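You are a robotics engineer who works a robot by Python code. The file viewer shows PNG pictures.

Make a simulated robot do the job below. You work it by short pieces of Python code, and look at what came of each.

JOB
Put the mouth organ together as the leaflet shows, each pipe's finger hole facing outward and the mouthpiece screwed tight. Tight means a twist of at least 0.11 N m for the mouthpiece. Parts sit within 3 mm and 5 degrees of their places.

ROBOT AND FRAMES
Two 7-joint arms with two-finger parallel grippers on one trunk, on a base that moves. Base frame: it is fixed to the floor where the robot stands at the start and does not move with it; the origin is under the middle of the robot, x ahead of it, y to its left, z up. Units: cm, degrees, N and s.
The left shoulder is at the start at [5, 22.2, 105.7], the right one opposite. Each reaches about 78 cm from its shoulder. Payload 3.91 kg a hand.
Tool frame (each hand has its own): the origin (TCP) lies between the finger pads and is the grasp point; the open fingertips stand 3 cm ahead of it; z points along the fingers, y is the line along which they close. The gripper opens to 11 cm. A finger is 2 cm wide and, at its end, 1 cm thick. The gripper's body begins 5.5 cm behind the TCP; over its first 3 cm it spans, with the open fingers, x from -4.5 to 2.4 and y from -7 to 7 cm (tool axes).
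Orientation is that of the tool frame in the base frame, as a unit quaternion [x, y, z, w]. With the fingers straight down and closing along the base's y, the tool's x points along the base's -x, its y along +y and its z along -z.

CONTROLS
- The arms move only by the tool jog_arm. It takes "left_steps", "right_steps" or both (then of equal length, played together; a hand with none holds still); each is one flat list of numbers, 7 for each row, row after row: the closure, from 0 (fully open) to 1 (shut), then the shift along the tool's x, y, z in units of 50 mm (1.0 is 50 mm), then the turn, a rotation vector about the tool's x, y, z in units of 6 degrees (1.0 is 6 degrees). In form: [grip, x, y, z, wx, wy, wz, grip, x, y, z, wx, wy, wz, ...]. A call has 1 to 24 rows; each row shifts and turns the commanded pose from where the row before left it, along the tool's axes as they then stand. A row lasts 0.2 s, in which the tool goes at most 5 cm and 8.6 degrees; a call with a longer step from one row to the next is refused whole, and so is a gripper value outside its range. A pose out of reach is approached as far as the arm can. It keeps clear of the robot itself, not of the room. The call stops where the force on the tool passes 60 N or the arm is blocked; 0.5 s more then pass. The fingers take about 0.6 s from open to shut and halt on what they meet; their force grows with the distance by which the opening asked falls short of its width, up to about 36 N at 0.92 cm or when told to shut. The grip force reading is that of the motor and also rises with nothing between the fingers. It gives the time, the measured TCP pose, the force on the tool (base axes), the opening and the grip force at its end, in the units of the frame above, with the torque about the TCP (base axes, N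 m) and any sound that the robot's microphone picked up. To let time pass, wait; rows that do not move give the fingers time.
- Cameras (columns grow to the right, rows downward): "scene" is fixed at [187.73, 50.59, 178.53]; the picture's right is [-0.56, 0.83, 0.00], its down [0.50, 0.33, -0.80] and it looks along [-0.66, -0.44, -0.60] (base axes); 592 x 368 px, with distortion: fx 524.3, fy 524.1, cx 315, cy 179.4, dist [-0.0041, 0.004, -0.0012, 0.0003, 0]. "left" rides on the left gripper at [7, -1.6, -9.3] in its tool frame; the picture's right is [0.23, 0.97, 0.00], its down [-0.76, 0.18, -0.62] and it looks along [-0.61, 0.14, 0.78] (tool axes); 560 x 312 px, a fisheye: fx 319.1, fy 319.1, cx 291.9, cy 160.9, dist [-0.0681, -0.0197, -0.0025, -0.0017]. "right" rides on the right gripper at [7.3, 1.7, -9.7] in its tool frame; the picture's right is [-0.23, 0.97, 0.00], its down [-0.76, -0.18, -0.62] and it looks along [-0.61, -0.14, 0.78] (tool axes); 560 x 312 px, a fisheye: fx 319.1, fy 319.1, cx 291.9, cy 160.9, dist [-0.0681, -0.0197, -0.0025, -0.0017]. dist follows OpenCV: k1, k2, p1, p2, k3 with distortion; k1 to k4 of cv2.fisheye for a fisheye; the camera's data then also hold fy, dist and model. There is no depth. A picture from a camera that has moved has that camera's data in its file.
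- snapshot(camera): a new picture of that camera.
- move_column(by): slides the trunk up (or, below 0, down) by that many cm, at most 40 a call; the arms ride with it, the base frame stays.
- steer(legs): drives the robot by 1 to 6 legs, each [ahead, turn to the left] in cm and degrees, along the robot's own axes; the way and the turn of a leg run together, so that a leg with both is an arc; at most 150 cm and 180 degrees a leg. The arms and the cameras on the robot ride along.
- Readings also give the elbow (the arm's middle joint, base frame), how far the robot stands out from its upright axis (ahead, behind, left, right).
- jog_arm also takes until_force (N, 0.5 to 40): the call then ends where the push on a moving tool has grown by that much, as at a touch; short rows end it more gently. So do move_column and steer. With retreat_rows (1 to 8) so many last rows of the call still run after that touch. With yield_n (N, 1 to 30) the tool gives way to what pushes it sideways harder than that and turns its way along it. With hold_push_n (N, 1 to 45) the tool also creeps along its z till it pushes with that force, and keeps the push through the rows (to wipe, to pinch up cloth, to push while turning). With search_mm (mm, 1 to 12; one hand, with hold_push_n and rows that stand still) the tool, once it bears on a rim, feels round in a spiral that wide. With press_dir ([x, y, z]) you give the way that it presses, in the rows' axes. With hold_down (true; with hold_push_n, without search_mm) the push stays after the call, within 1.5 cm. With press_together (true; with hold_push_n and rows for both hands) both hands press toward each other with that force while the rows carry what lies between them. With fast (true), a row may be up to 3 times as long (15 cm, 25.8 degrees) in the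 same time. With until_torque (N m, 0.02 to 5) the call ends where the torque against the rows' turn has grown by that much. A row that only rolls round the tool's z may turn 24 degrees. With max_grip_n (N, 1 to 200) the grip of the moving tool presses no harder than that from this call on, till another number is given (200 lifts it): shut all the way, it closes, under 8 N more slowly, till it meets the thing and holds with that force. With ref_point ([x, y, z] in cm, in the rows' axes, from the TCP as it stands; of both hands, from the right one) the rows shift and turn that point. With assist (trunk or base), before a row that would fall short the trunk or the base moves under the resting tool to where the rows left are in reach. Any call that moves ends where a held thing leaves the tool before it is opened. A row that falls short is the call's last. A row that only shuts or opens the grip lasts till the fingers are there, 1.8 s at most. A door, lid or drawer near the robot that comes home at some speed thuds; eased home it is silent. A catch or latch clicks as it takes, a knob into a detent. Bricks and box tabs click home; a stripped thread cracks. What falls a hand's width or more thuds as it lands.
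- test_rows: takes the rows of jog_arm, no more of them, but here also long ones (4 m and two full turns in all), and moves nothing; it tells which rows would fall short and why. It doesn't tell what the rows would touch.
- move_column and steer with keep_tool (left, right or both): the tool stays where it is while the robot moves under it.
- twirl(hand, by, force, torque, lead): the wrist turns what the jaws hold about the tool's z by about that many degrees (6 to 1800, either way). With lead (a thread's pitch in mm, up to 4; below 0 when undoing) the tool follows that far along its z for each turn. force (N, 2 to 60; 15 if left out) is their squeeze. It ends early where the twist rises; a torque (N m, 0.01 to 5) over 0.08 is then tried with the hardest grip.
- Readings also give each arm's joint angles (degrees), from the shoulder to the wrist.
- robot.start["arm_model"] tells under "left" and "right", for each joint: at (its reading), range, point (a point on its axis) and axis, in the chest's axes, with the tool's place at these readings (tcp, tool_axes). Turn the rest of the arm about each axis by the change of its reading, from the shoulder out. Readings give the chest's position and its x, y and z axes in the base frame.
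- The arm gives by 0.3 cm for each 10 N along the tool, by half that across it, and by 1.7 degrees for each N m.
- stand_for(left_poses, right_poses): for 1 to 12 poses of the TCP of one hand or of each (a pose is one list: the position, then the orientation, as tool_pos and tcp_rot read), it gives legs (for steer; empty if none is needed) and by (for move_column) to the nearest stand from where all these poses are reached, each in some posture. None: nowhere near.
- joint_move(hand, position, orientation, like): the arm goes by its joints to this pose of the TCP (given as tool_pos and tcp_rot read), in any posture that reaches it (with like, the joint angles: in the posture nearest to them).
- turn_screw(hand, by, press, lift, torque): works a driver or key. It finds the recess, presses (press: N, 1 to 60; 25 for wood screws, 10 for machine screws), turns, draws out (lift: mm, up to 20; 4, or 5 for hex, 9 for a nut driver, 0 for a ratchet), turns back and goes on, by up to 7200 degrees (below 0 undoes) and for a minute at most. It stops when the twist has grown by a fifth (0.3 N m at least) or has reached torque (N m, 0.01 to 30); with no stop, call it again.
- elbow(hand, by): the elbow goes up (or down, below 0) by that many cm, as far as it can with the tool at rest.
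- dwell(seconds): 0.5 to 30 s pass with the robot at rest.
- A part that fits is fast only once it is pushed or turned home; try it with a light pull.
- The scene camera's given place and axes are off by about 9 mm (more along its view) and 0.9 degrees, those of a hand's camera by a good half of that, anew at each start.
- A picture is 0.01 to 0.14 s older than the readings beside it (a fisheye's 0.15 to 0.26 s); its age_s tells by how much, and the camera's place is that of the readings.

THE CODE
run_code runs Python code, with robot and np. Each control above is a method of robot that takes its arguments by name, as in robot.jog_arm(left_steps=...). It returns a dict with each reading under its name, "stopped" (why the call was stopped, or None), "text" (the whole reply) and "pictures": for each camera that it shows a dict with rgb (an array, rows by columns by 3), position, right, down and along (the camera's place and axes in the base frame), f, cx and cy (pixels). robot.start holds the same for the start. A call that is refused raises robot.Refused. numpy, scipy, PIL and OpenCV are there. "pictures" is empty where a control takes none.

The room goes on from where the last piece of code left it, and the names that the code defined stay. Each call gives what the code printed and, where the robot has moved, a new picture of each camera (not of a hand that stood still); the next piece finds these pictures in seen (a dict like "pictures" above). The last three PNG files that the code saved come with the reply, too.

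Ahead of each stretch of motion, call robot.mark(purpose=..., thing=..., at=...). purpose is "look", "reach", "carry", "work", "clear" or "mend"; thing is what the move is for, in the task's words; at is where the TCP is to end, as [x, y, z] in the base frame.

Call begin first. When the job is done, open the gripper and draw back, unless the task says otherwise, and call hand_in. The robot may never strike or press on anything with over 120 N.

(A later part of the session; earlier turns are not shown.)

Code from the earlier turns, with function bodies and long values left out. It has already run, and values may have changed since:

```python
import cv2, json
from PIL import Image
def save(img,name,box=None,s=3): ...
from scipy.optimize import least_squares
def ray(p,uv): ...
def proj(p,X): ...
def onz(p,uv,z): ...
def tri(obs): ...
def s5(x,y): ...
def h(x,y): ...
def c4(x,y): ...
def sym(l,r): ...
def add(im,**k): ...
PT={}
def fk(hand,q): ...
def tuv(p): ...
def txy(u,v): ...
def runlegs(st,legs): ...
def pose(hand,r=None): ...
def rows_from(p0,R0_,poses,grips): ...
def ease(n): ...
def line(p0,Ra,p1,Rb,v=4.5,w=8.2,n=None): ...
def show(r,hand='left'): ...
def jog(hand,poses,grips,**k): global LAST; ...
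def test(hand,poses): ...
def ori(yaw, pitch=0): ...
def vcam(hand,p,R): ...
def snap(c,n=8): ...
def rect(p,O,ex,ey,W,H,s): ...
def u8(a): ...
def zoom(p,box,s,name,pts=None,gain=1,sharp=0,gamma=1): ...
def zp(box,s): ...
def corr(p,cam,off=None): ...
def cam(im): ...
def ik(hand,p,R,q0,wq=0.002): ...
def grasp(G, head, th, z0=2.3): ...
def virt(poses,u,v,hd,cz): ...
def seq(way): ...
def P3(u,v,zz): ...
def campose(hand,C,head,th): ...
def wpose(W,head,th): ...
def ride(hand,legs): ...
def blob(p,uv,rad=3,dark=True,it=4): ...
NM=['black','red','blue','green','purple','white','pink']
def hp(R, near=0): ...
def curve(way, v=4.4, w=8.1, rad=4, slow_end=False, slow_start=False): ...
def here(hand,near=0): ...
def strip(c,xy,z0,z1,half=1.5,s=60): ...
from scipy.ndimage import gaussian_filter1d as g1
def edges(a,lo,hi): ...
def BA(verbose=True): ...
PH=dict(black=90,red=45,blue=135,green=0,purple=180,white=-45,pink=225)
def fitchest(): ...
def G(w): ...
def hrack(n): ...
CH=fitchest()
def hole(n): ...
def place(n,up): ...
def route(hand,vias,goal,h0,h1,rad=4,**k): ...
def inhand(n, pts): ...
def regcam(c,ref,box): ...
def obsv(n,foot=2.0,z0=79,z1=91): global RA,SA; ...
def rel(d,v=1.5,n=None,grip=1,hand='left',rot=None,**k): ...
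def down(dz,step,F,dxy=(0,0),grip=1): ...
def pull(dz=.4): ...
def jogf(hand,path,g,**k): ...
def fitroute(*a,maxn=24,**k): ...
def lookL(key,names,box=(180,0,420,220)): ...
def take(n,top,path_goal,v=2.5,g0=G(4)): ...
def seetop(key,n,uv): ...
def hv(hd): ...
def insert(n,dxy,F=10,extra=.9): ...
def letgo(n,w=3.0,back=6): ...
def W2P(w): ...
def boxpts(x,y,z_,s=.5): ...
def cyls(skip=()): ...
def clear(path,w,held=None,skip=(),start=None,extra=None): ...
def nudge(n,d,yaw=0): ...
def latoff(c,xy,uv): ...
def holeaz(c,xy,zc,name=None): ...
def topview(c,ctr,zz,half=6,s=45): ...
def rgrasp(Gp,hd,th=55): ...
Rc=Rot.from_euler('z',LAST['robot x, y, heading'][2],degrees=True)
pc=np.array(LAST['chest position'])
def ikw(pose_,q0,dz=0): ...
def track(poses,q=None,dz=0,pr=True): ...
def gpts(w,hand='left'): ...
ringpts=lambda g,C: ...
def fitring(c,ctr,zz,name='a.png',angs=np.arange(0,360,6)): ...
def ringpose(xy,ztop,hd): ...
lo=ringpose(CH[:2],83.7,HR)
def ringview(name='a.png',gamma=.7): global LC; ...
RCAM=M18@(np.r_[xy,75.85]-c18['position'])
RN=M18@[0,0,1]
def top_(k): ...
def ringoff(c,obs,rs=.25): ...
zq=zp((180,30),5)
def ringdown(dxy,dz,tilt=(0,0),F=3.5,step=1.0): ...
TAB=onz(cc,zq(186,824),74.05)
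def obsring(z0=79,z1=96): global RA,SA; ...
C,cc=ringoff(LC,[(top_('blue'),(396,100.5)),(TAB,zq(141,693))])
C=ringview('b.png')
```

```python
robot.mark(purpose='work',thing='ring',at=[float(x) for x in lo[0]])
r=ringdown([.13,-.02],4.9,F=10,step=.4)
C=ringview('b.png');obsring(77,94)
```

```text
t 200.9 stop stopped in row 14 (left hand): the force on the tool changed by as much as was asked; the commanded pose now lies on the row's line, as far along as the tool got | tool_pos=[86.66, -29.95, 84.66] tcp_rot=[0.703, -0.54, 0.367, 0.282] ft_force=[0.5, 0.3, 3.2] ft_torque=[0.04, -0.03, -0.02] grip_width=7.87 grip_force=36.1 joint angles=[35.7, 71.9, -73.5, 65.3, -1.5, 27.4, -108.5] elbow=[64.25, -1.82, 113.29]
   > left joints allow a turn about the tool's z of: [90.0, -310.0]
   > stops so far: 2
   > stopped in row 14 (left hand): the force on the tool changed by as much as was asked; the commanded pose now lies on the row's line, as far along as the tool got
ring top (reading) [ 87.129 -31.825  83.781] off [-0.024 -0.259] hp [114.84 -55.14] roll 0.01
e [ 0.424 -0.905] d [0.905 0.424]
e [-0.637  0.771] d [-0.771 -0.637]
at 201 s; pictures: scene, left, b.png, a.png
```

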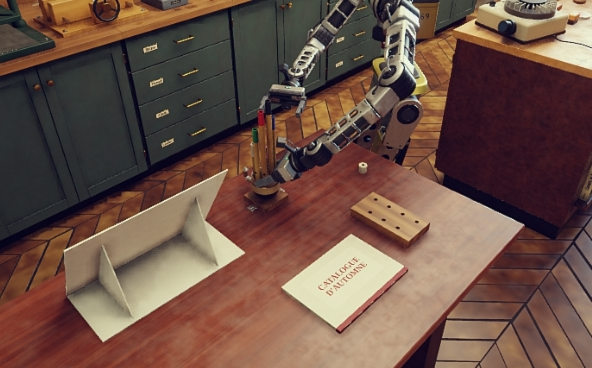

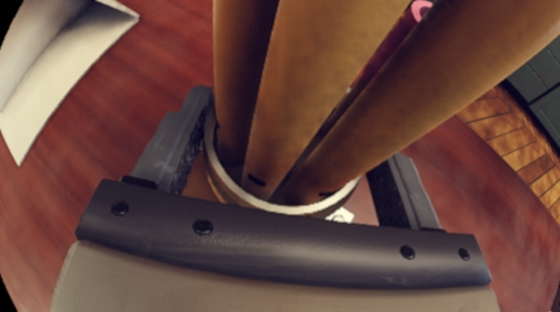

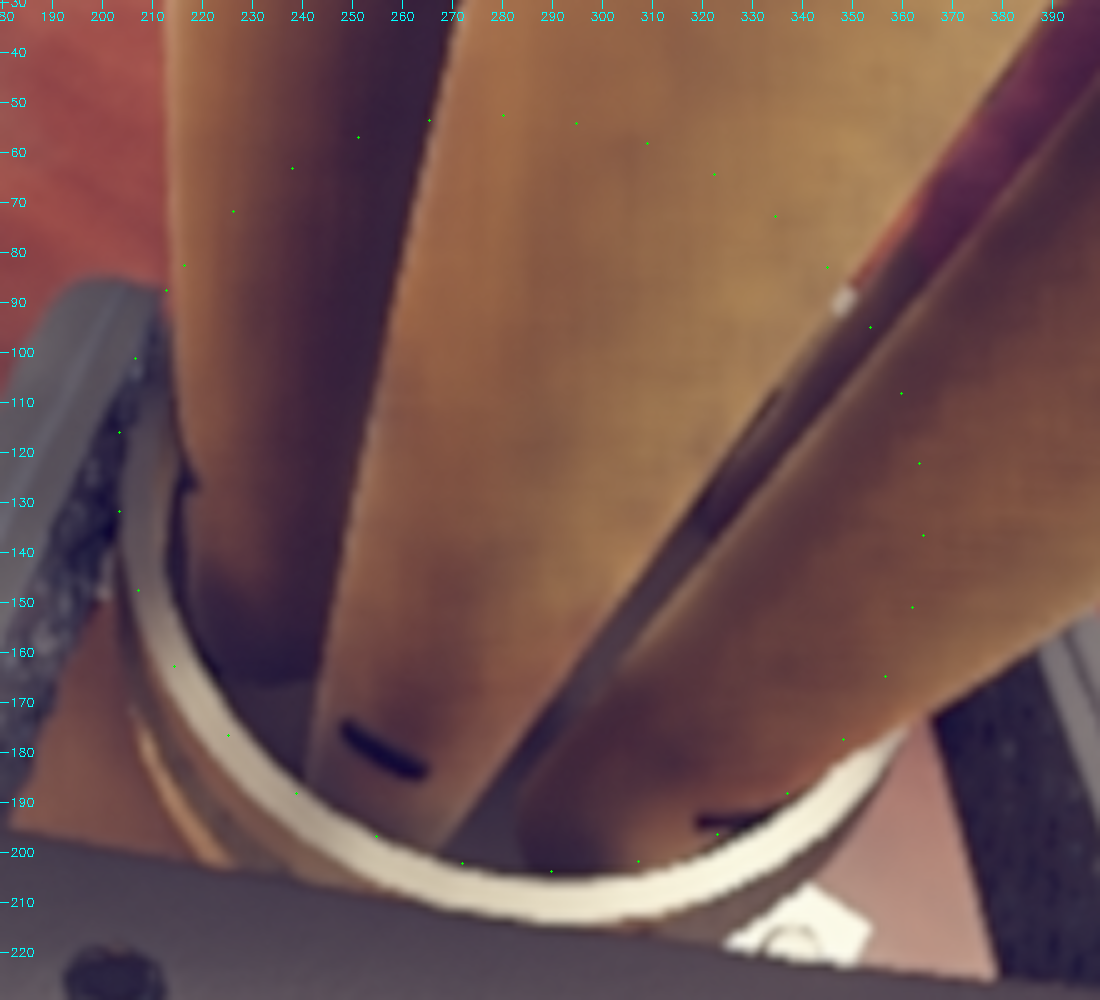

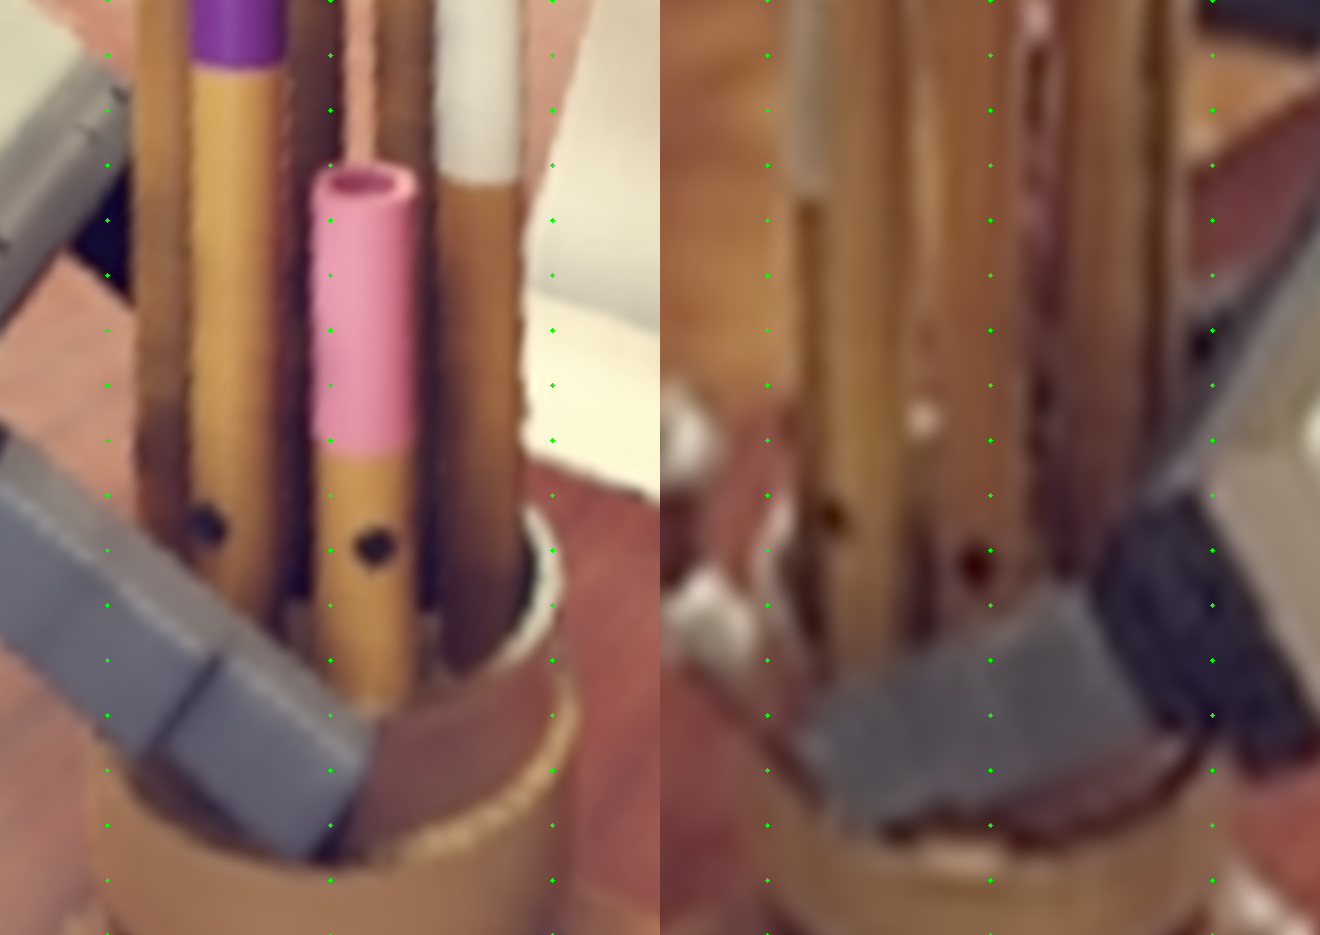

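```python
def edgefit(c,E):
    def f(o):
        cc=corr(c,None,o);return np.r_[[(abs(latoff(cc,hole(k),uv)[1])-.78)/.03 for k,uv in E],o/[.4,.4,.3,.25,.25,.25]]
    s=least_squares(f,np.array([-.2,-.1,-.1,0,0,0]));cc=corr(c,None,s.x);M=np.array([cc[k] for k in('right','down','along')])
    C=cc['position']+RCAM@M;print('fit',s.x.round(2),'res',s.fun[:-6].round(1),'\nring top',C,'off',C[:2]-CH[:2],'tilt',np.degrees(RN@M)[:2]);return cc
cc=edgefit(LC,[('black',zq(312,750)),('black',zq(455,20)),('black',zq(478,790)),('black',zq(1020,20)),('red',zq(166,20)),('red',zq(172,400)),('blue',zq(1090,590)),('blue',zq(930,715)),('blue',zq(625,660)),('blue',zq(1080,112))])
for k,uv in[('black',zq(383,752)),('blue',zq(745,822))]:
    X=onz(cc,uv,86.15);d=X[:2]-hole(k)[:2];print(k,np.linalg.norm(d),np.degrees(np.arctan2(d[1],d[0]))+9.9)
```

```text
fit [-0.5  -0.06 -0.05  0.11  0.1   0.04] res [ 0.1  0.4  0.9  0.7 -1.2  1.2 -1.9  1.3  0.7 -0.1] 
ring top [ 87.305 -31.547  83.568] off [0.151 0.018] tilt [-0.204  0.535]
black 0.8530897905389944 95.37724045064273
blue 0.8396518715101654 132.93231506376992
at 201 s; pictures: none, as the robot has not moved
```

```python
p,R=pose('left')
r=jog('left',[(p+[0,0,.2],R),(p+[0,0,.4],R),(p+[0,0,.4],R),(p+[0,0,.4],R),(p+[0,0,.4],R)],1)
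if r['left_ft_force'][2]>-1.8:
    p,R=pose('left');d=np.array([-.15,.07,0]);r=jog('left',[(p+d,R),(p+d-[0,0,.25],R),(p+d-[0,0,.5],R),(p+d-[0,0,.5],R),(p+d-[0,0,.5],R)],1)
C=ringview('b.png');obsring(77,94)
Image.fromarray(np.hstack([u8(255*(topview(cc,hole(k),86.15,1.3,200).clip(0)/255)**.5) for k in('black','blue')])).save('c.png')
```

```text
t 202.0 stop None | tool_pos=[86.57, -29.96, 84.9] tcp_rot=[0.704, -0.542, 0.364, 0.277] ft_force=[-0.1, 0.1, -0.1] ft_torque=[0.0, 0.02, -0.02] grip_width=7.87 grip_force=36.3 joint angles=[36.7, 72.7, -74.4, 66.7, -2.9, 26.3, -107.0] elbow=[64.17, -1.72, 113.84]
   > left joints allow a turn about the tool's z of: [90.0, -310.0]
   > stops so far: 2
t 203.1 stop None | tool_pos=[86.34, -29.94, 84.63] tcp_rot=[0.704, -0.54, 0.368, 0.279] ft_force=[0.4, 0.3, 2.9] ft_torque=[-0.14, 0.06, 0.07] grip_width=7.87 grip_force=36.4 joint angles=[35.3, 72.4, -73.3, 66.4, -1.6, 26.6, -108.6] elbow=[64.11, -1.45, 113.49]
   > left joints allow a turn about the tool's z of: [90.0, -310.0]
   > stops so far: 2
ring top (reading) [ 86.82  -31.81   83.746] off [-0.334 -0.244] hp [115.06 -54.99] roll -0.26
e [ 0.424 -0.905] d [0.905 0.424]
e [-0.637  0.771] d [-0.771 -0.637]
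at 203 s; pictures: scene, b.png, a.png, c.png
```

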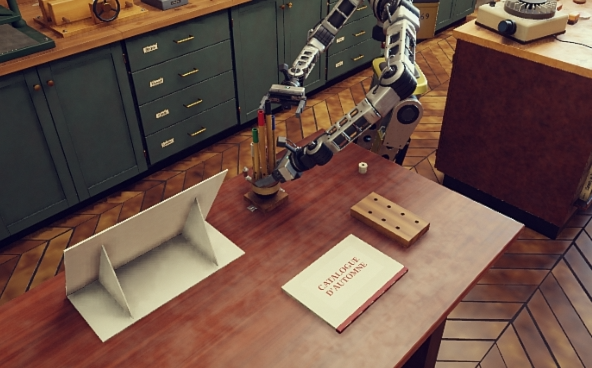

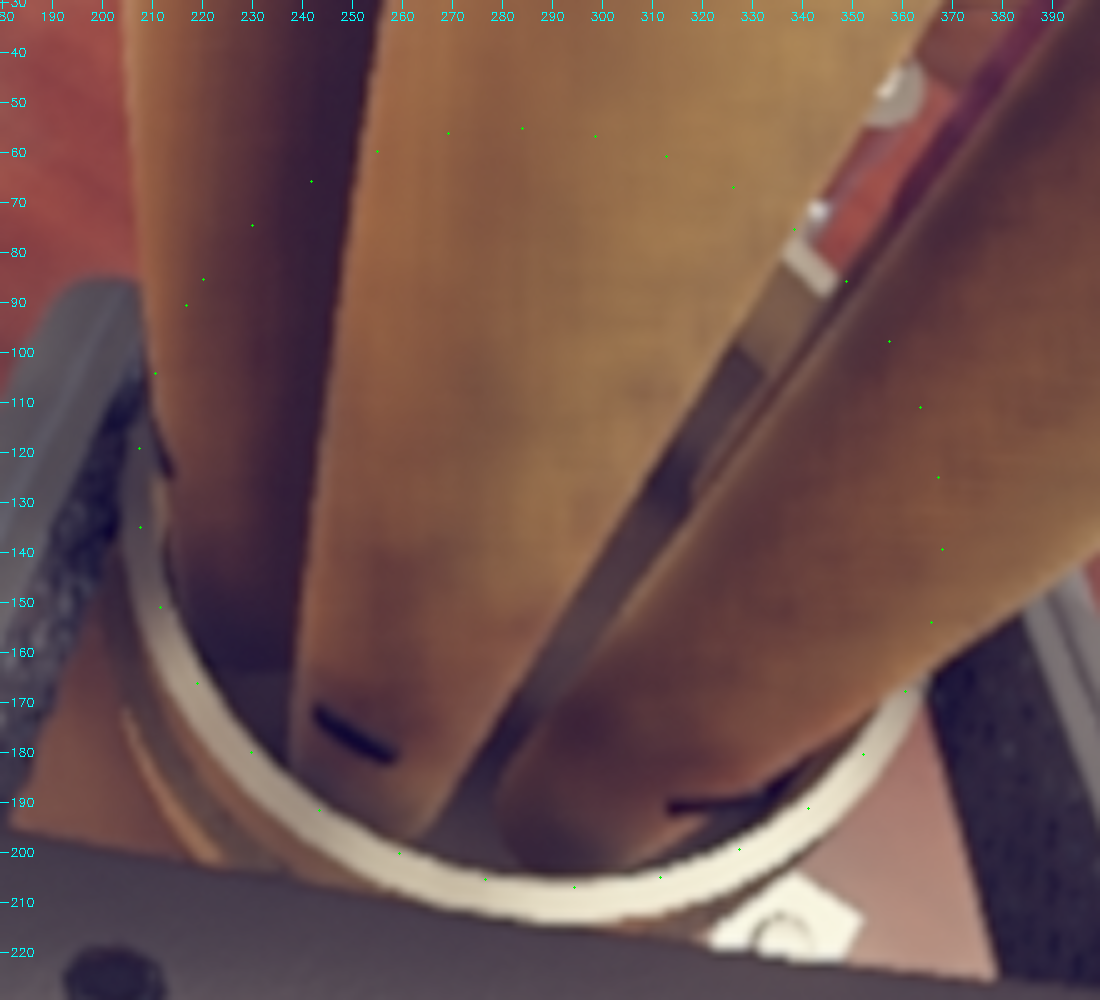

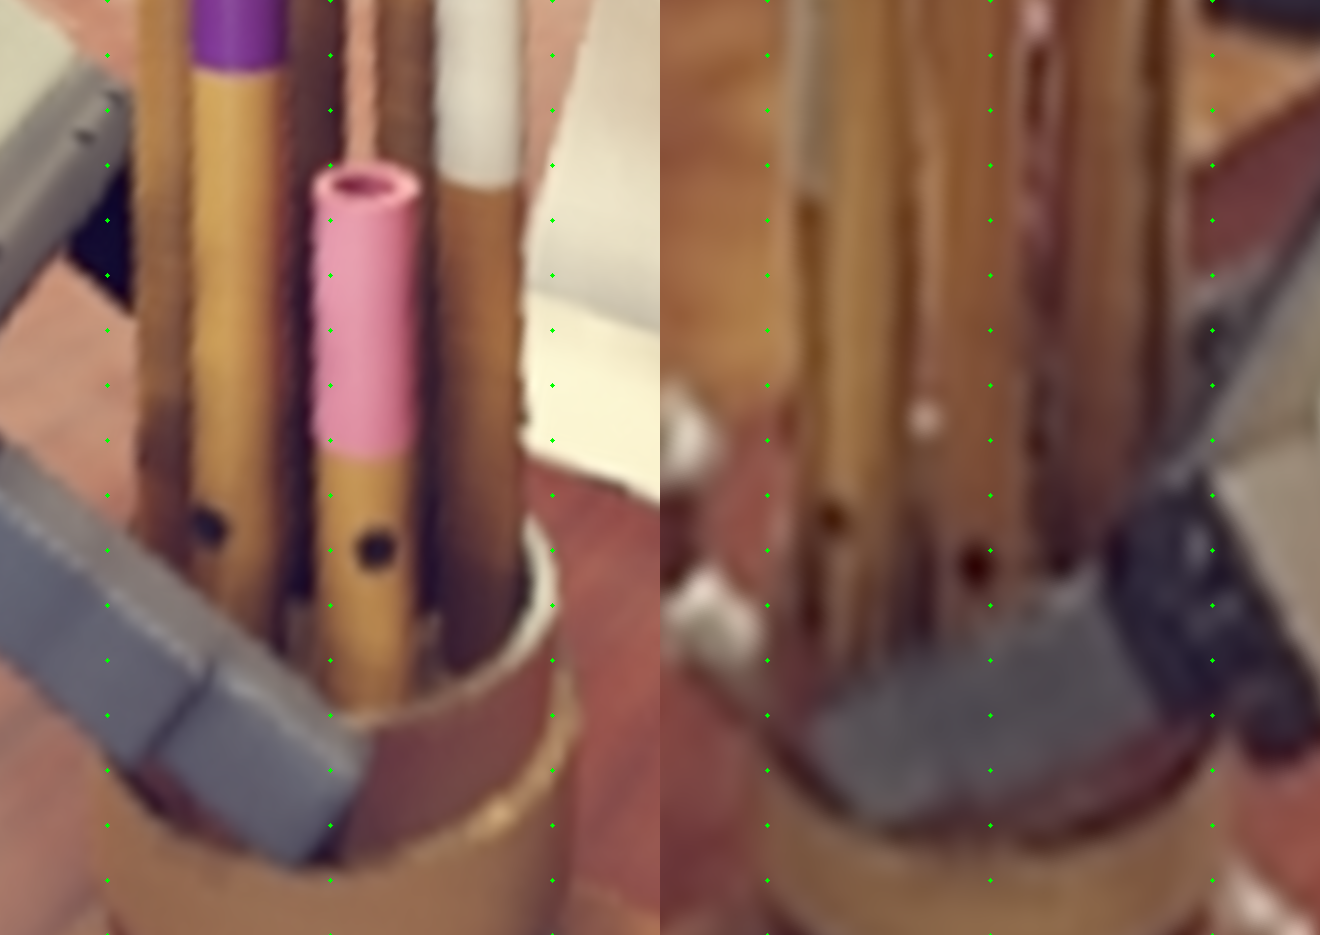

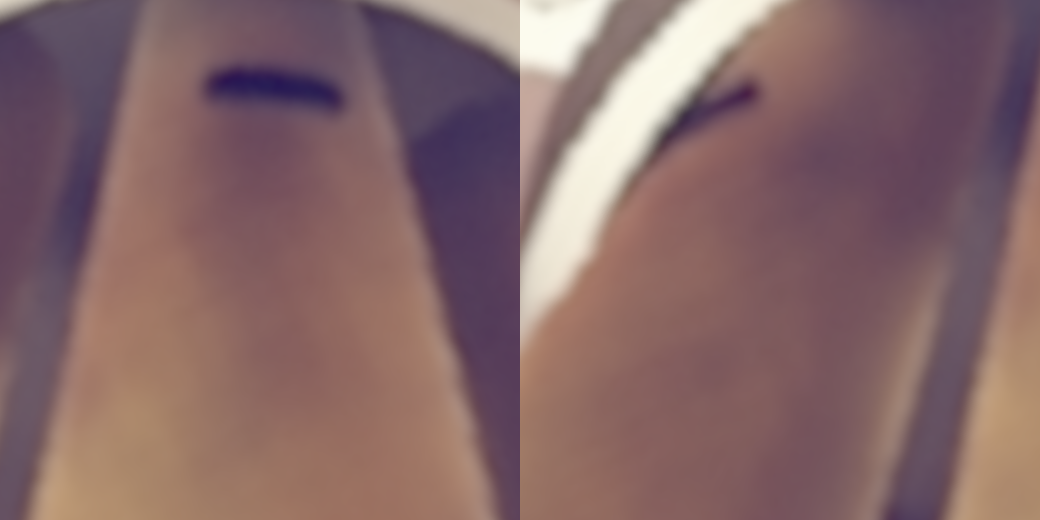

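```python
cc=edgefit(LC,[('black',zq(291,720)),('black',zq(381,20)),('black',zq(455,790)),('black',zq(922,20)),('red',zq(123,20)),('red',zq(138,260)),('blue',zq(1090,532)),('blue',zq(940,657)),('blue',zq(625,605)),('blue',zq(1055,20))])
LCa=cc
r=letgo('ring',w=10.2,back=8)
r=robot.dwell(seconds=.5);LAST=r
LB=corr(snap('left',10),'left');obsring(77,94)
Image.fromarray(np.hstack([u8(255*(topview(LCa,hole(k),86.15,1.3,200).clip(0)/255)**.5) for k in('black','blue','red')])).save('c.png')
zoom(LB,(150,60,450,235),4,'b.png',gamma=.7)
```

```text
fit [-0.37  0.09 -0.06  0.19  0.    0.12] res [ 1.4  0.6  2.4  1.7 -0.6  0.1 -1.7  0.5  1.2  0.3] 
ring top [ 87.086 -31.5    83.56 ] off [-0.068  0.065] tilt [-0.444  0.418]
t 205.1 stop None | tool_pos=[84.62, -23.57, 89.24] tcp_rot=[0.706, -0.541, 0.364, 0.277] ft_force=[-0.1, 0.5, 0.8] ft_torque=[0.0, 0.01, 0.03] grip_width=10.23 grip_force=0.1 joint angles=[27.2, 87.3, -70.2, 79.2, 9.0, 28.4, -115.4] elbow=[62.88, 3.13, 119.81]
   > left joints allow a turn about the tool's z of: [50.0, -290.0]
   > stops so far: 2
e [ 0.424 -0.905] d [0.905 0.424]
e [-0.637  0.771] d [-0.771 -0.637]
at 206 s; pictures: scene, left, a.png, c.png, b.png
```

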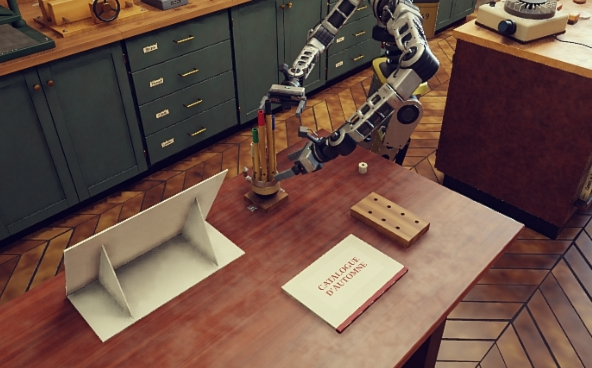

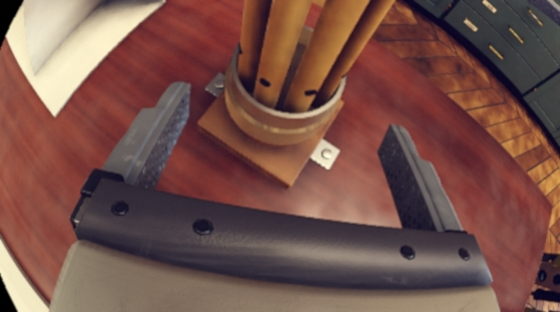

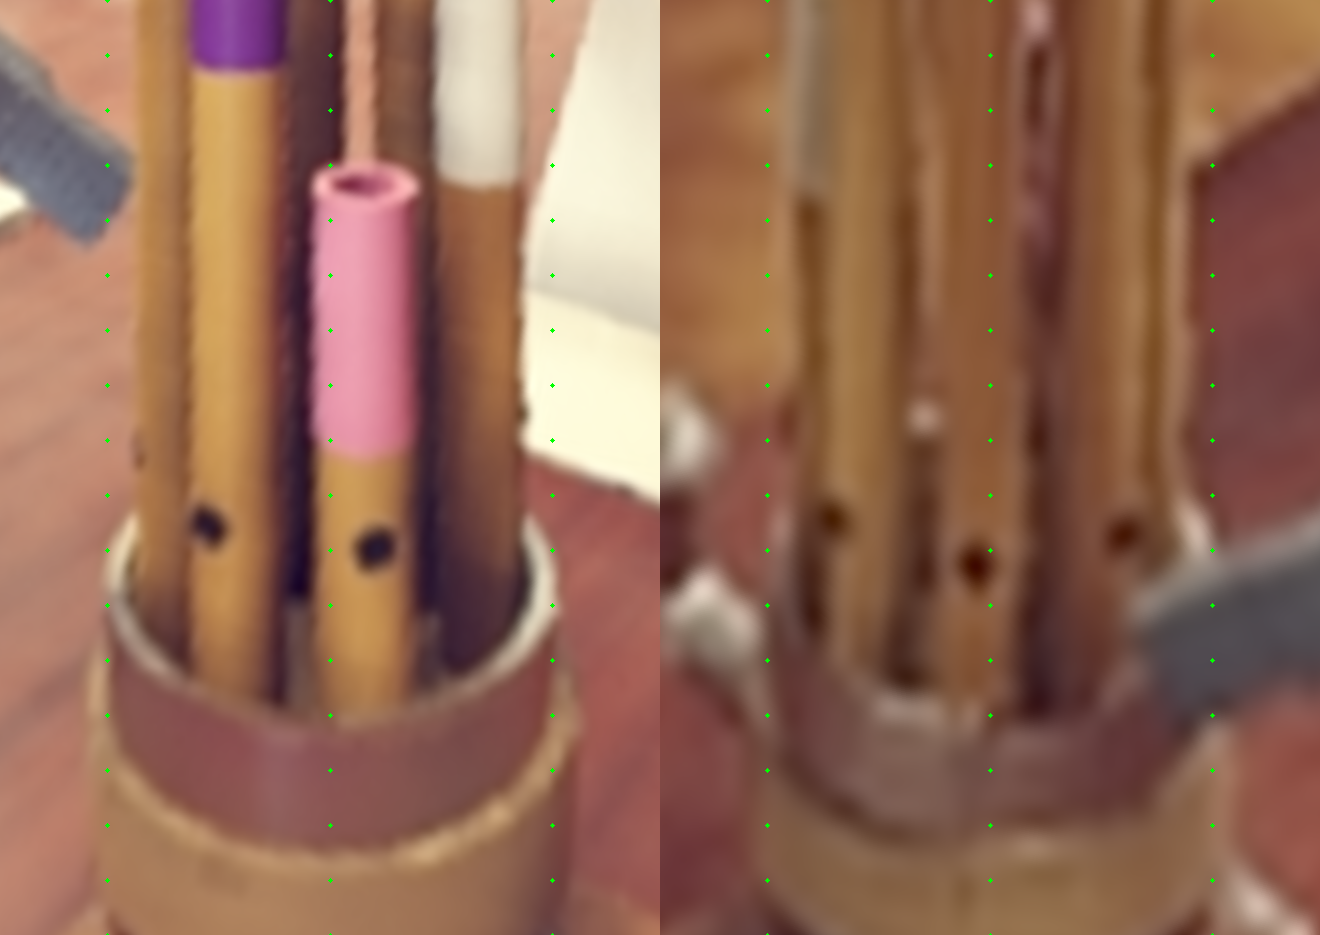

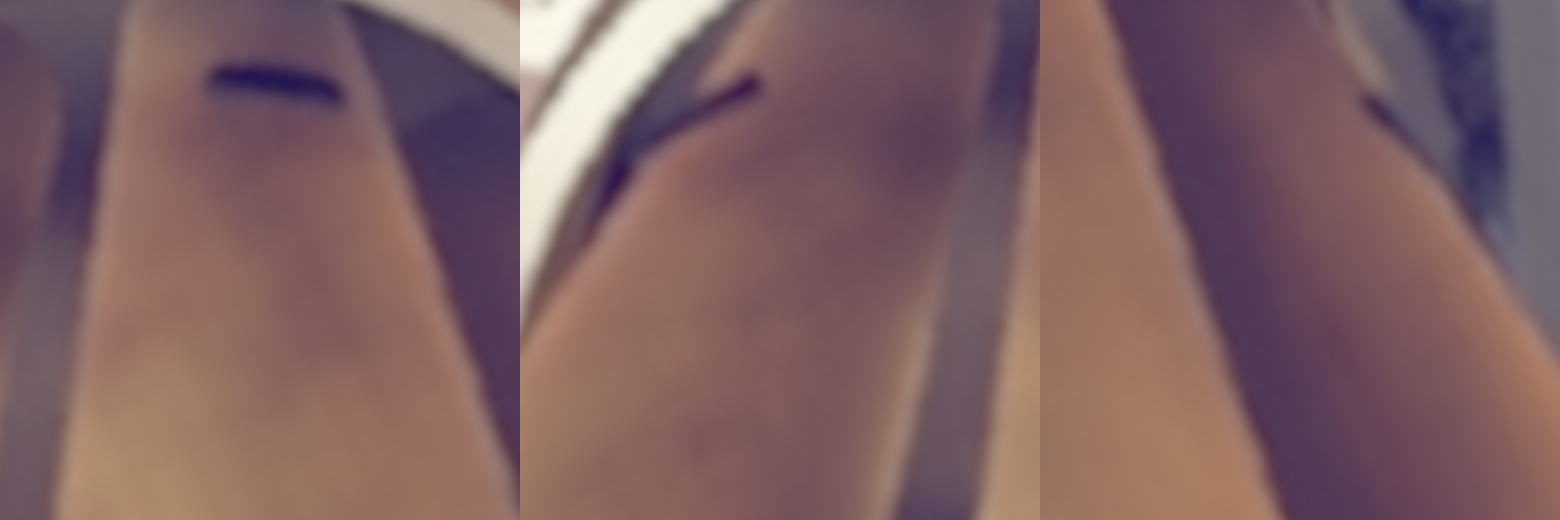

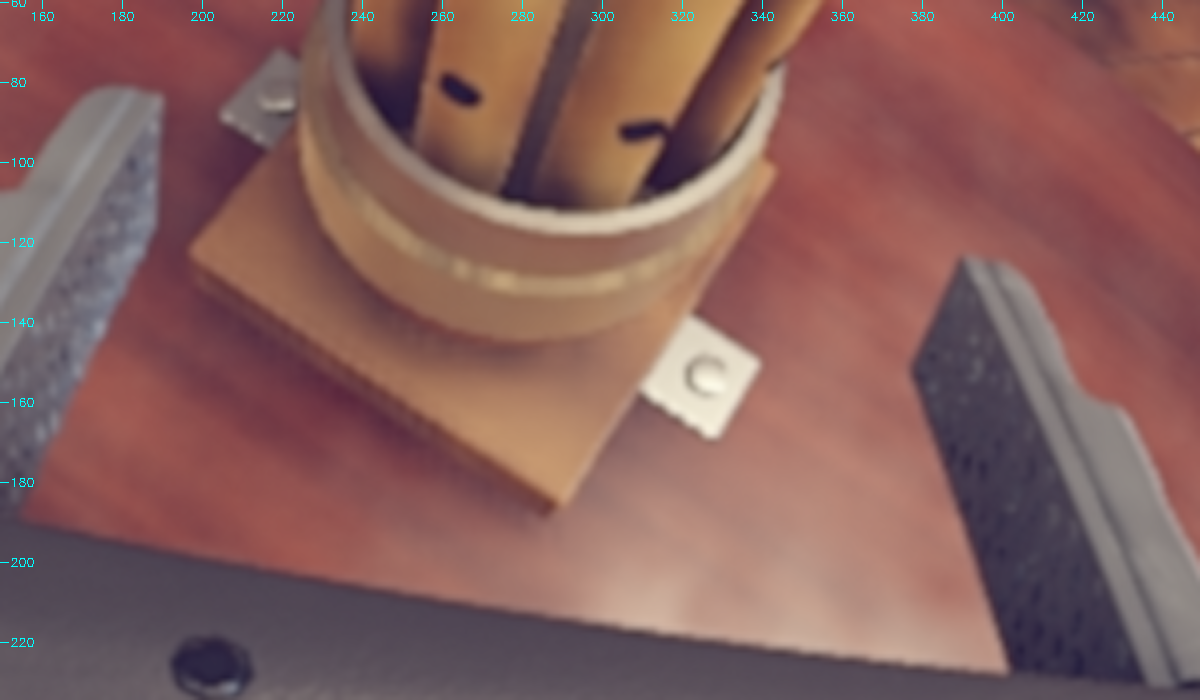

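```python
def azstrip(c,k,zc=86.15,s=120):
    d=hole(k)[:2]-c['position'][:2];zc=zc-.7*(c['position'][2]-zc)/np.linalg.norm(d)
    a,e,d,D=strip(c,hole(k),zc-2.5,zc+3.5,1.4,s)
    out=[]
    for lo_,hi_ in((.3,1.3),(1.3,2.3),(4.6,5.4)):
        prof=a[int(lo_*s):int(hi_*s)].mean(0);gr=g1(np.linalg.norm(np.gradient(prof,axis=0),axis=1),1.5)
        out.append([(i,round(float(gr[i]),1)) for i in range(2,len(gr)-2) if gr[i]==gr[max(0,i-10):i+11].max() and gr[i]>.8])
    print(k,'view az %.1f D %.1f'%((np.degrees(np.arctan2(-d[1],-d[0]))+9.9)%360,D),*out,sep='\n   ')
    return u8(255*(a.clip(0)/255)**.65)
Image.fromarray(np.hstack([azstrip(LB,k) for k in('black','blue','red','purple')])).save('a.png')
```

```text
black
   view az 113.8 D 9.8
   [(36, 1.6), (83, 0.8), (109, 7.0), (305, 5.9)]
   [(38, 1.7), (108, 6.1), (305, 6.6)]
   [(28, 3.4), (105, 4.6), (177, 0.8), (305, 5.7)]
blue
   view az 101.4 D 10.0
   [(48, 5.2), (104, 2.3), (156, 0.8), (196, 0.9), (300, 10.5)]
   [(49, 6.8), (104, 3.2), (155, 0.9), (200, 0.9), (300, 9.3)]
   [(48, 5.3), (104, 2.3), (189, 1.0), (204, 1.0), (300, 7.4)]
red
   view az 121.2 D 11.4
   [(115, 2.3), (130, 1.5), (187, 1.3), (232, 1.3), (278, 8.0)]
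   [(113, 2.8), (191, 1.6), (241, 1.0), (279, 6.8)]
   [(28, 0.8), (96, 3.1), (115, 3.2), (205, 1.4), (278, 5.3)]
purple
   view az 95.7 D 11.8
   [(181, 10.8), (278, 2.6), (299, 5.6)]
   [(181, 10.0), (276, 2.7), (298, 6.1)]
   [(182, 7.9), (276, 2.8), (297, 6.7), (314, 12.0)]
at 206 s; pictures: a.png
```

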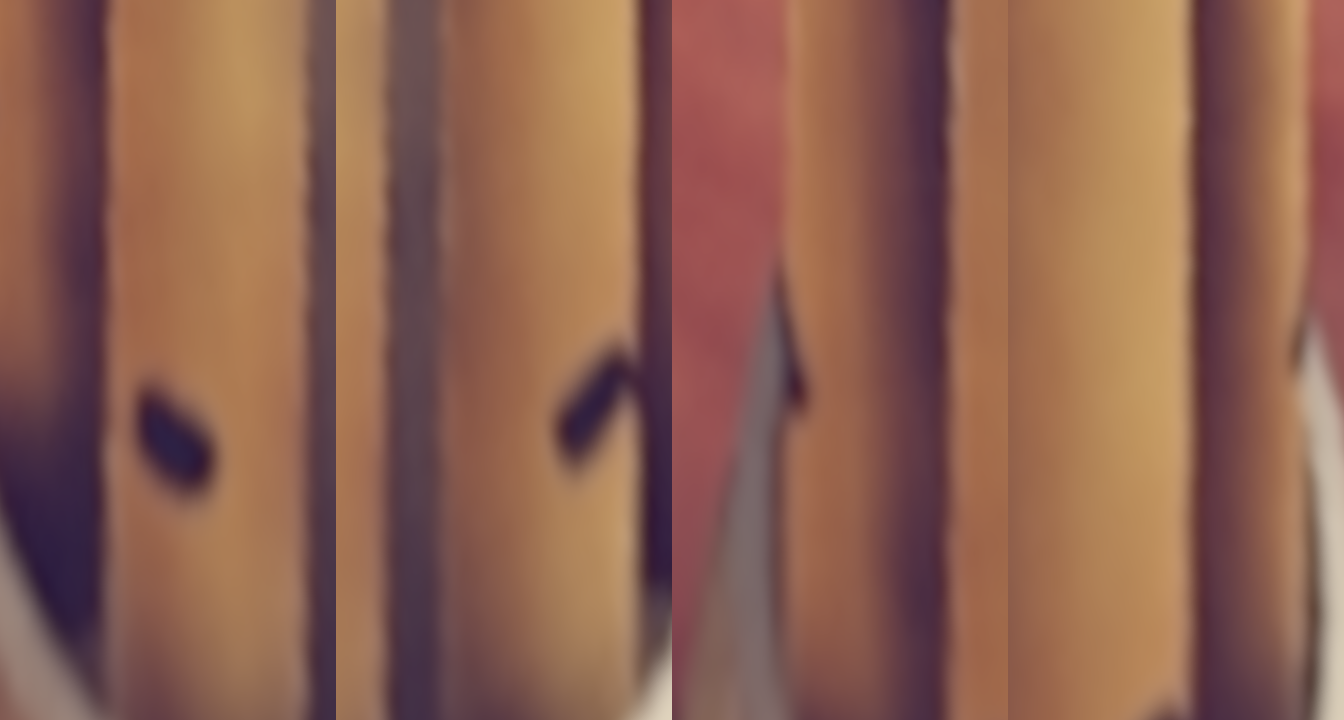

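```python
def markmodel(phi,D,H,r=.8,rho=.3,rf=.81):
    a,b,t=np.meshgrid(np.linspace(-rho,rho,61),np.linspace(-rho,rho,61),np.linspace(0,1,8));m=a*a+b*b<=rho*rho;a,b,t=a[m],b[m],t[m]
    rr=np.sqrt(r*r-a*a);rr=rr+(rf-rr)*t;ph=np.radians(phi)
    lat=rr*np.sin(ph)+a*np.cos(ph);dep=rr*np.cos(ph)-a*np.sin(ph);k=D/(D-dep);x=lat*k;y=H+(b-H)*k
    vis=(dep>r*r/D)|(abs(x)>r);P_=np.unique(np.round(np.c_[x[vis],y[vis]]/.02),axis=0)*.02
    return P_[:,0].mean()
def measure(c,k,xy=None,zc0=86.15,s=120,edges_=None):
    xy=hole(k)[:2] if xy is None else xy
    d=xy-c['position'][:2];D=np.linalg.norm(d);H=c['position'][2]-zc0;zc=zc0-.7*H/D
    a,e,d,D=strip(c,xy,zc-2,zc+2,1.5,s);va=(np.degrees(np.arctan2(-d[1],-d[0]))+9.9)
    prof=np.vstack([a[:int(.9*s)],a[int(3.0*s):int(3.6*s)]]).mean(0);gr=g1(np.linalg.norm(np.gradient(prof,axis=0),axis=1),1.5)
    sc=[(np.sqrt(gr[i]*gr[i+w]),i,w) for w in range(int(1.5*s),int(1.72*s)) for i in range(20,len(gr)-w-20)];_,i0,w=max(sc)
    if edges_: i0,w=edges_[0],edges_[1]-edges_[0]
    mid=i0+w/2;va-=np.degrees(((mid+.5)/s-1.5)/D)
    ch=a[...,0]-.5*a[...,2];bg=prof[:,0]-.5*prof[:,2];sub=slice(int(.9*s),int(3.0*s));lo_=np.percentile(ch[sub,i0+10:i0+w-10],.3)
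    dk=np.clip((bg-ch[sub])/np.maximum(bg-lo_,25),0,1);dk[:,:i0-5]=0;dk[:,i0+w+5:]=0
    nlab,lab=cv2.connectedComponents((dk>.35).astype(np.uint8));best=1+np.argmax([dk[lab==j].sum() for j in range(1,nlab)]);wt=(dk-.35)*(lab==best)
    cx=(wt.sum(0)*np.arange(wt.shape[1])).sum()/wt.sum();off=(cx-mid)/s
    ph=np.arange(-70,71,5.);az=va+np.interp(off,[markmodel(p_,D,H) for p_ in ph],ph);err=(az-PH[k]-CH[3]+180)%360-180
    print('%s view %.1f width %.2f off %.3f az %.1f ERR %+.1f'%(k,va%360,w/s,off,az%360,err))
    im=u8(255*(a.clip(0)/255)**.65).copy()
    for x in(i0,i0+w): im[::6,x]=(0,255,0)
    im[::6,int(round(cx))]=(0,255,255);return im
ims=[measure(LB,'black'),measure(LB,'blue'),measure(RA,'purple'),measure(RA,'pink'),measure(cam('L15'),'black'),measure(cam('L15'),'blue'),measure(SA,'red'),measure(SA,'green')]
Image.fromarray(np.vstack([np.hstack(ims[:4]),np.hstack(ims[4:])])).save('a.png')
```

```text
black view 111.9 width 1.65 off -0.265 az 93.4 ERR +3.1
blue view 99.8 width 1.63 off 0.488 az 135.9 ERR +0.6
purple view 218.3 width 1.50 off -0.402 az 187.9 ERR +7.6
pink view 214.0 width 1.50 off 0.252 az 232.3 ERR +7.0
black view 113.9 width 1.66 off -0.201 az 99.5 ERR +9.2
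blue view 111.3 width 1.63 off 0.257 az 130.3 ERR -5.0
red view 49.5 width 1.50 off -0.086 az 43.3 ERR -2.0
green view 50.3 width 1.71 off 0.747 az 120.3 ERR +120.0
at 206 s; pictures: a.png
```

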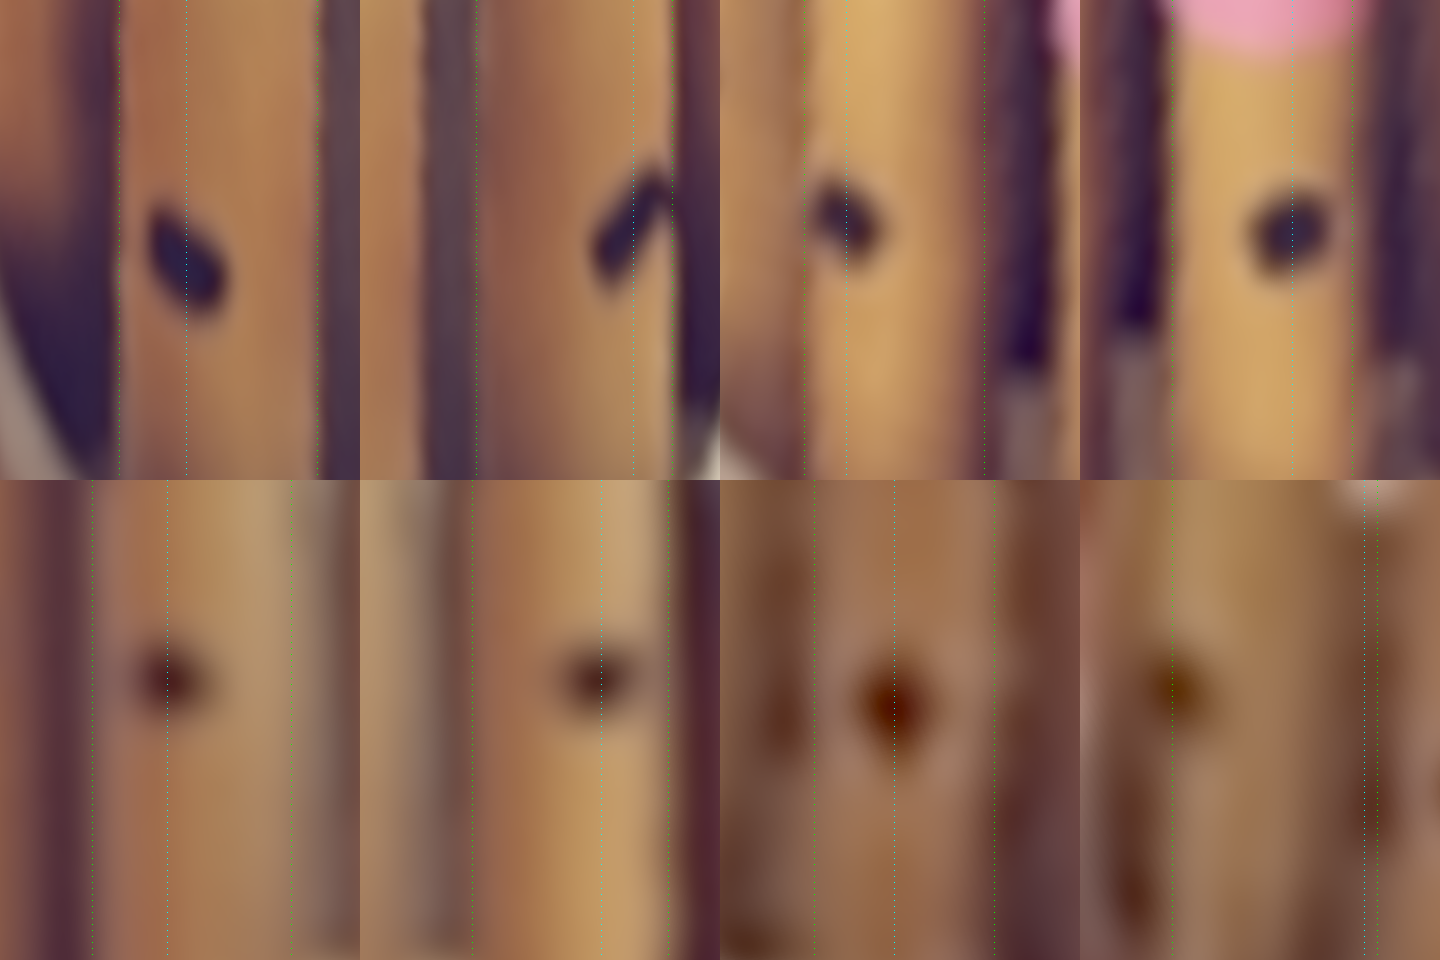

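```python
A=wpose(P3(49.3,16,118),175,-22);print(tuv(A[0]),A[0][2],tuv(vcam('left',*A)['position']),vcam('left',*A)['position'][2],proj(vcam('left',*A),[hole('green')+[0,0,4.4],top_('green'),top_('red')]).round())
pathA=route('left',[[*P3(42,27.5,108),130,-45],[*P3(52,26,111),155,-30],[*P3(56.5,17,107),175,-22]],A,115,175,rad=[6,4,3],v=4);print(len(pathA));test('left',pathA);clear(pathA,10.2)
def armclear(path):
    q=np.array(LAST['left_joint angles']);best=9e9
    for P_ in path:
        q,e=ikw(P_,q);pts=pc+Rc.apply(fk('left',q)[2]);X=np.linspace(pts[3],pts[5],30)
        for k,(xy_,zt_) in cyls().items(): best=min(best,np.hypot(np.clip(np.linalg.norm(X[:,:2]-xy_,axis=1)-.8,0,None),np.clip(X[:,2]-zt_,0,None)).min())
    print('forearm axis to pipes',round(best,1),q.round());return best
armclear(pathA)
```

```text
[56.39 15.38] 100.38350676323104 [59.939 16.613] 113.22322623417624 [[250. 208.]
 [243. 320.]
 [199. 407.]]
15
every row is in reach
clear [(('fing', 'black'), (0.3, 7)), (('fing', 'red'), (1.28, 7)), (('back', 'red'), (1.62, 14)), (('body', 'red'), (2.18, 14)), (('back', 'black'), (2.22, 14)), (('body', 'black'), (2.53, 10))]
forearm axis to pipes 7.6 [  69.   44.  -41.   39. -134.   77.   21.]
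at 206 s; pictures: scene
```

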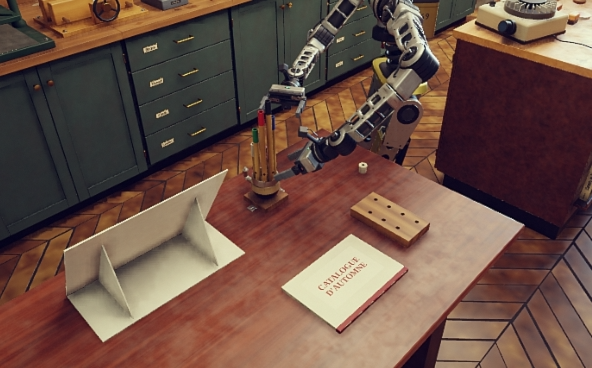

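```python
A=wpose(P3(49.7,16,120.5),175,-15);print(tuv(A[0]),A[0][2],proj(vcam('left',*A),[hole(k)+[0,0,4.4] for k in('green','red','white')]).round())
pathA=route('left',[[*P3(44,29.5,106),130,-42],[*P3(52.5,27,109),155,-28],[*P3(55.5,18,107),173,-17]],A,115,175,rad=[6,4,3],v=4);print(len(pathA));test('left',pathA)
if min(clear(pathA[:4],10.2),clear(pathA[4:],7,start=pathA[3]))>1.2 and armclear(pathA)>7:
    robot.mark(purpose='look',thing='finger holes of the green and red pipes',at=[float(x) for x in A[0]])
    r=jog('left',pathA+pathA[-1:]*2,G(7))
    LD=corr(snap('left',16),'left')
    Image.fromarray(np.hstack([azstrip(LD,k) for k in('green','red','white')])).save('a.png')
```

```text
[54.599 15.571] 102.1474093005077 [[257. 161.]
 [237. 167.]
 [276. 171.]]
14
every row is in reach
clear [(('fing', 'blue'), (3.37, 2)), (('fing', 'black'), (4.01, 0)), (('fing', 'purple'), (4.15, 1)), (('fing', 'red'), (4.31, 0)), (('fing', 'pink'), (6.12, 0)), (('fing', 'green'), (6.3, 0))]
clear [(('body', 'black'), (1.58, 5)), (('body', 'red'), (1.75, 9)), (('back', 'red'), (2.44, 9)), (('back', 'black'), (2.64, 9)), (('fing', 'black'), (3.5, 2)), (('fing', 'red'), (3.73, 5))]
forearm axis to pipes 9.7 [  73.   44.  -42.   37. -132.   86.   19.]
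t 209.9 stop None | tool_pos=[97.15, -34.39, 102.17] tcp_rot=[0.983, -0.13, 0.131, 0.019] ft_force=[-0.2, -0.4, 0.1] ft_torque=[-0.02, 0.0, 0.0] grip_width=7.03 grip_force=0.1 joint angles=[74.2, 44.9, -48.3, 36.0, -126.4, 83.5, 20.1] elbow=[67.83, -18.04, 117.46]
   > left joints allow a turn about the tool's z of: [190.0, -160.0]
   > stops so far: 2
green
   view az 1.1 D 12.3
   [(114, 0.9), (278, 4.7), (305, 1.9)]
   [(50, 0.9), (115, 1.1), (279, 3.9)]
   [(17, 4.4), (80, 2.5), (138, 1.0), (211, 0.9), (268, 3.0)]
red
   view az 352.5 D 13.3
   [(43, 3.8), (72, 1.4), (233, 1.1), (263, 1.8), (322, 10.3)]
   [(49, 4.2), (77, 2.1), (229, 2.3), (315, 9.8)]
   [(51, 2.2), (91, 1.3), (236, 5.6), (303, 6.1)]
white
   view az 9.6 D 13.3
   [(52, 11.2), (100, 1.8), (284, 1.0)]
   [(6, 8.5), (49, 9.3), (94, 3.3), (125, 1.5), (293, 0.9)]
   [(25, 3.0), (60, 8.1), (129, 7.4), (274, 1.1)]
at 210 s; pictures: scene, left, a.png
```

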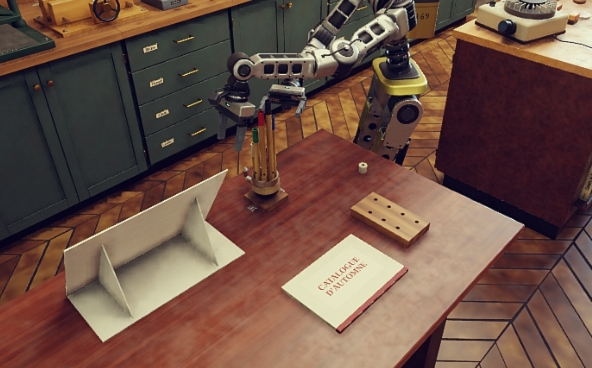

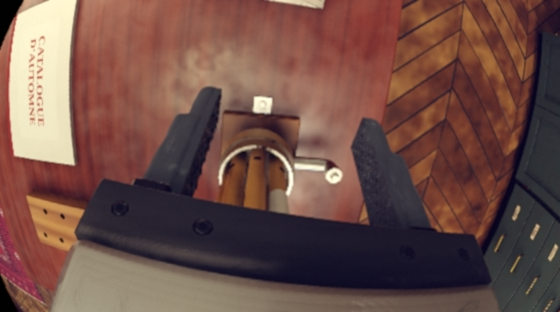

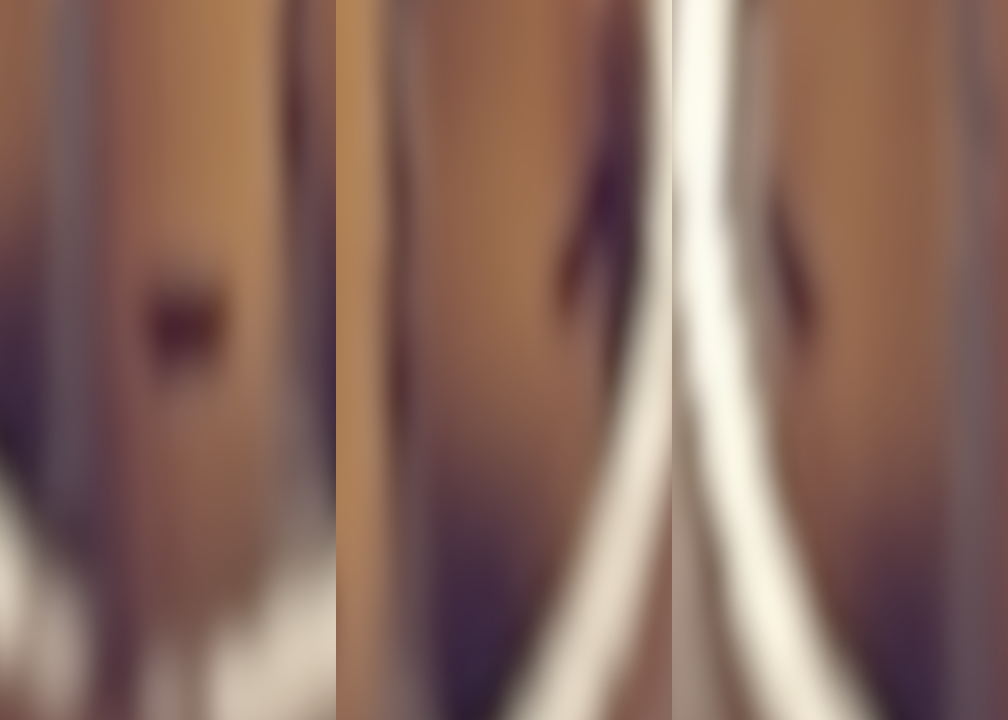

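```python
tb=top_('black');pre=(tb+[-.25,0,4.6],ori(180-9.9,0))
pathA=route('left',[[*P3(54,17,115),177,-6]],pre,175,180,rad=[4],v=3.8);test('left',pathA)
if min(clear(pathA[:3],7),clear(pathA[3:],3.6,start=pathA[2]))>1.1:
    robot.mark(purpose='mend',thing="black pipe's finger hole",at=[float(x) for x in tb+[0,0,.7]])
    r=jog('left',pathA+pathA[-1:]*2,G(3.6))
    LE=corr(snap('left',8),'left');zoom(LE,(180,0,420,220),5,'b.png',pts=proj(LE,[top_(k) for k in NM]),gamma=.7)
```

```text
left hand would fall short: row 4 (row 4: the arm is stretched; short by 1.9 cm and 2.0 degrees; another posture of the arm reaches the last pose; with assist the robot looks for a place from which the rows are in reach)
clear [(('body', 'red'), (1.95, 0)), (('back', 'black'), (2.84, 0)), (('back', 'red'), (2.88, 0)), (('body', 'black'), (3.31, 0)), (('fing', 'red'), (5.6, 0)), (('body', 'green'), (5.94, 0))]
clear [(('fing', 'black'), (1.81, 3)), (('fing', 'red'), (4.71, 4)), (('body', 'black'), (6.69, 0)), (('fing', 'blue'), (7.54, 4)), (('body', 'red'), (8.68, 0)), (('fing', 'green'), (8.82, 0))]
t 211.2 stop None | tool_pos=[96.37, -32.87, 111.56] tcp_rot=[0.991, -0.115, 0.07, 0.008] ft_force=[0.6, -0.1, -0.6] ft_torque=[0.01, 0.04, 0.02] grip_width=3.6 grip_force=0.1 joint angles=[95.0, 36.6, -52.9, 12.7, -130.1, 94.0, 9.9] elbow=[67.16, -22.41, 125.74]
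   > left hand out of reach, approached as far as the arm can: row 4 (row 4: the arm is stretched; short by 1.1 cm and 1.0 degrees)
   > left joints allow a turn about the tool's z of: [180.0, -160.0]
   > stops so far: 2
at 211 s; pictures: scene, left, b.png
```

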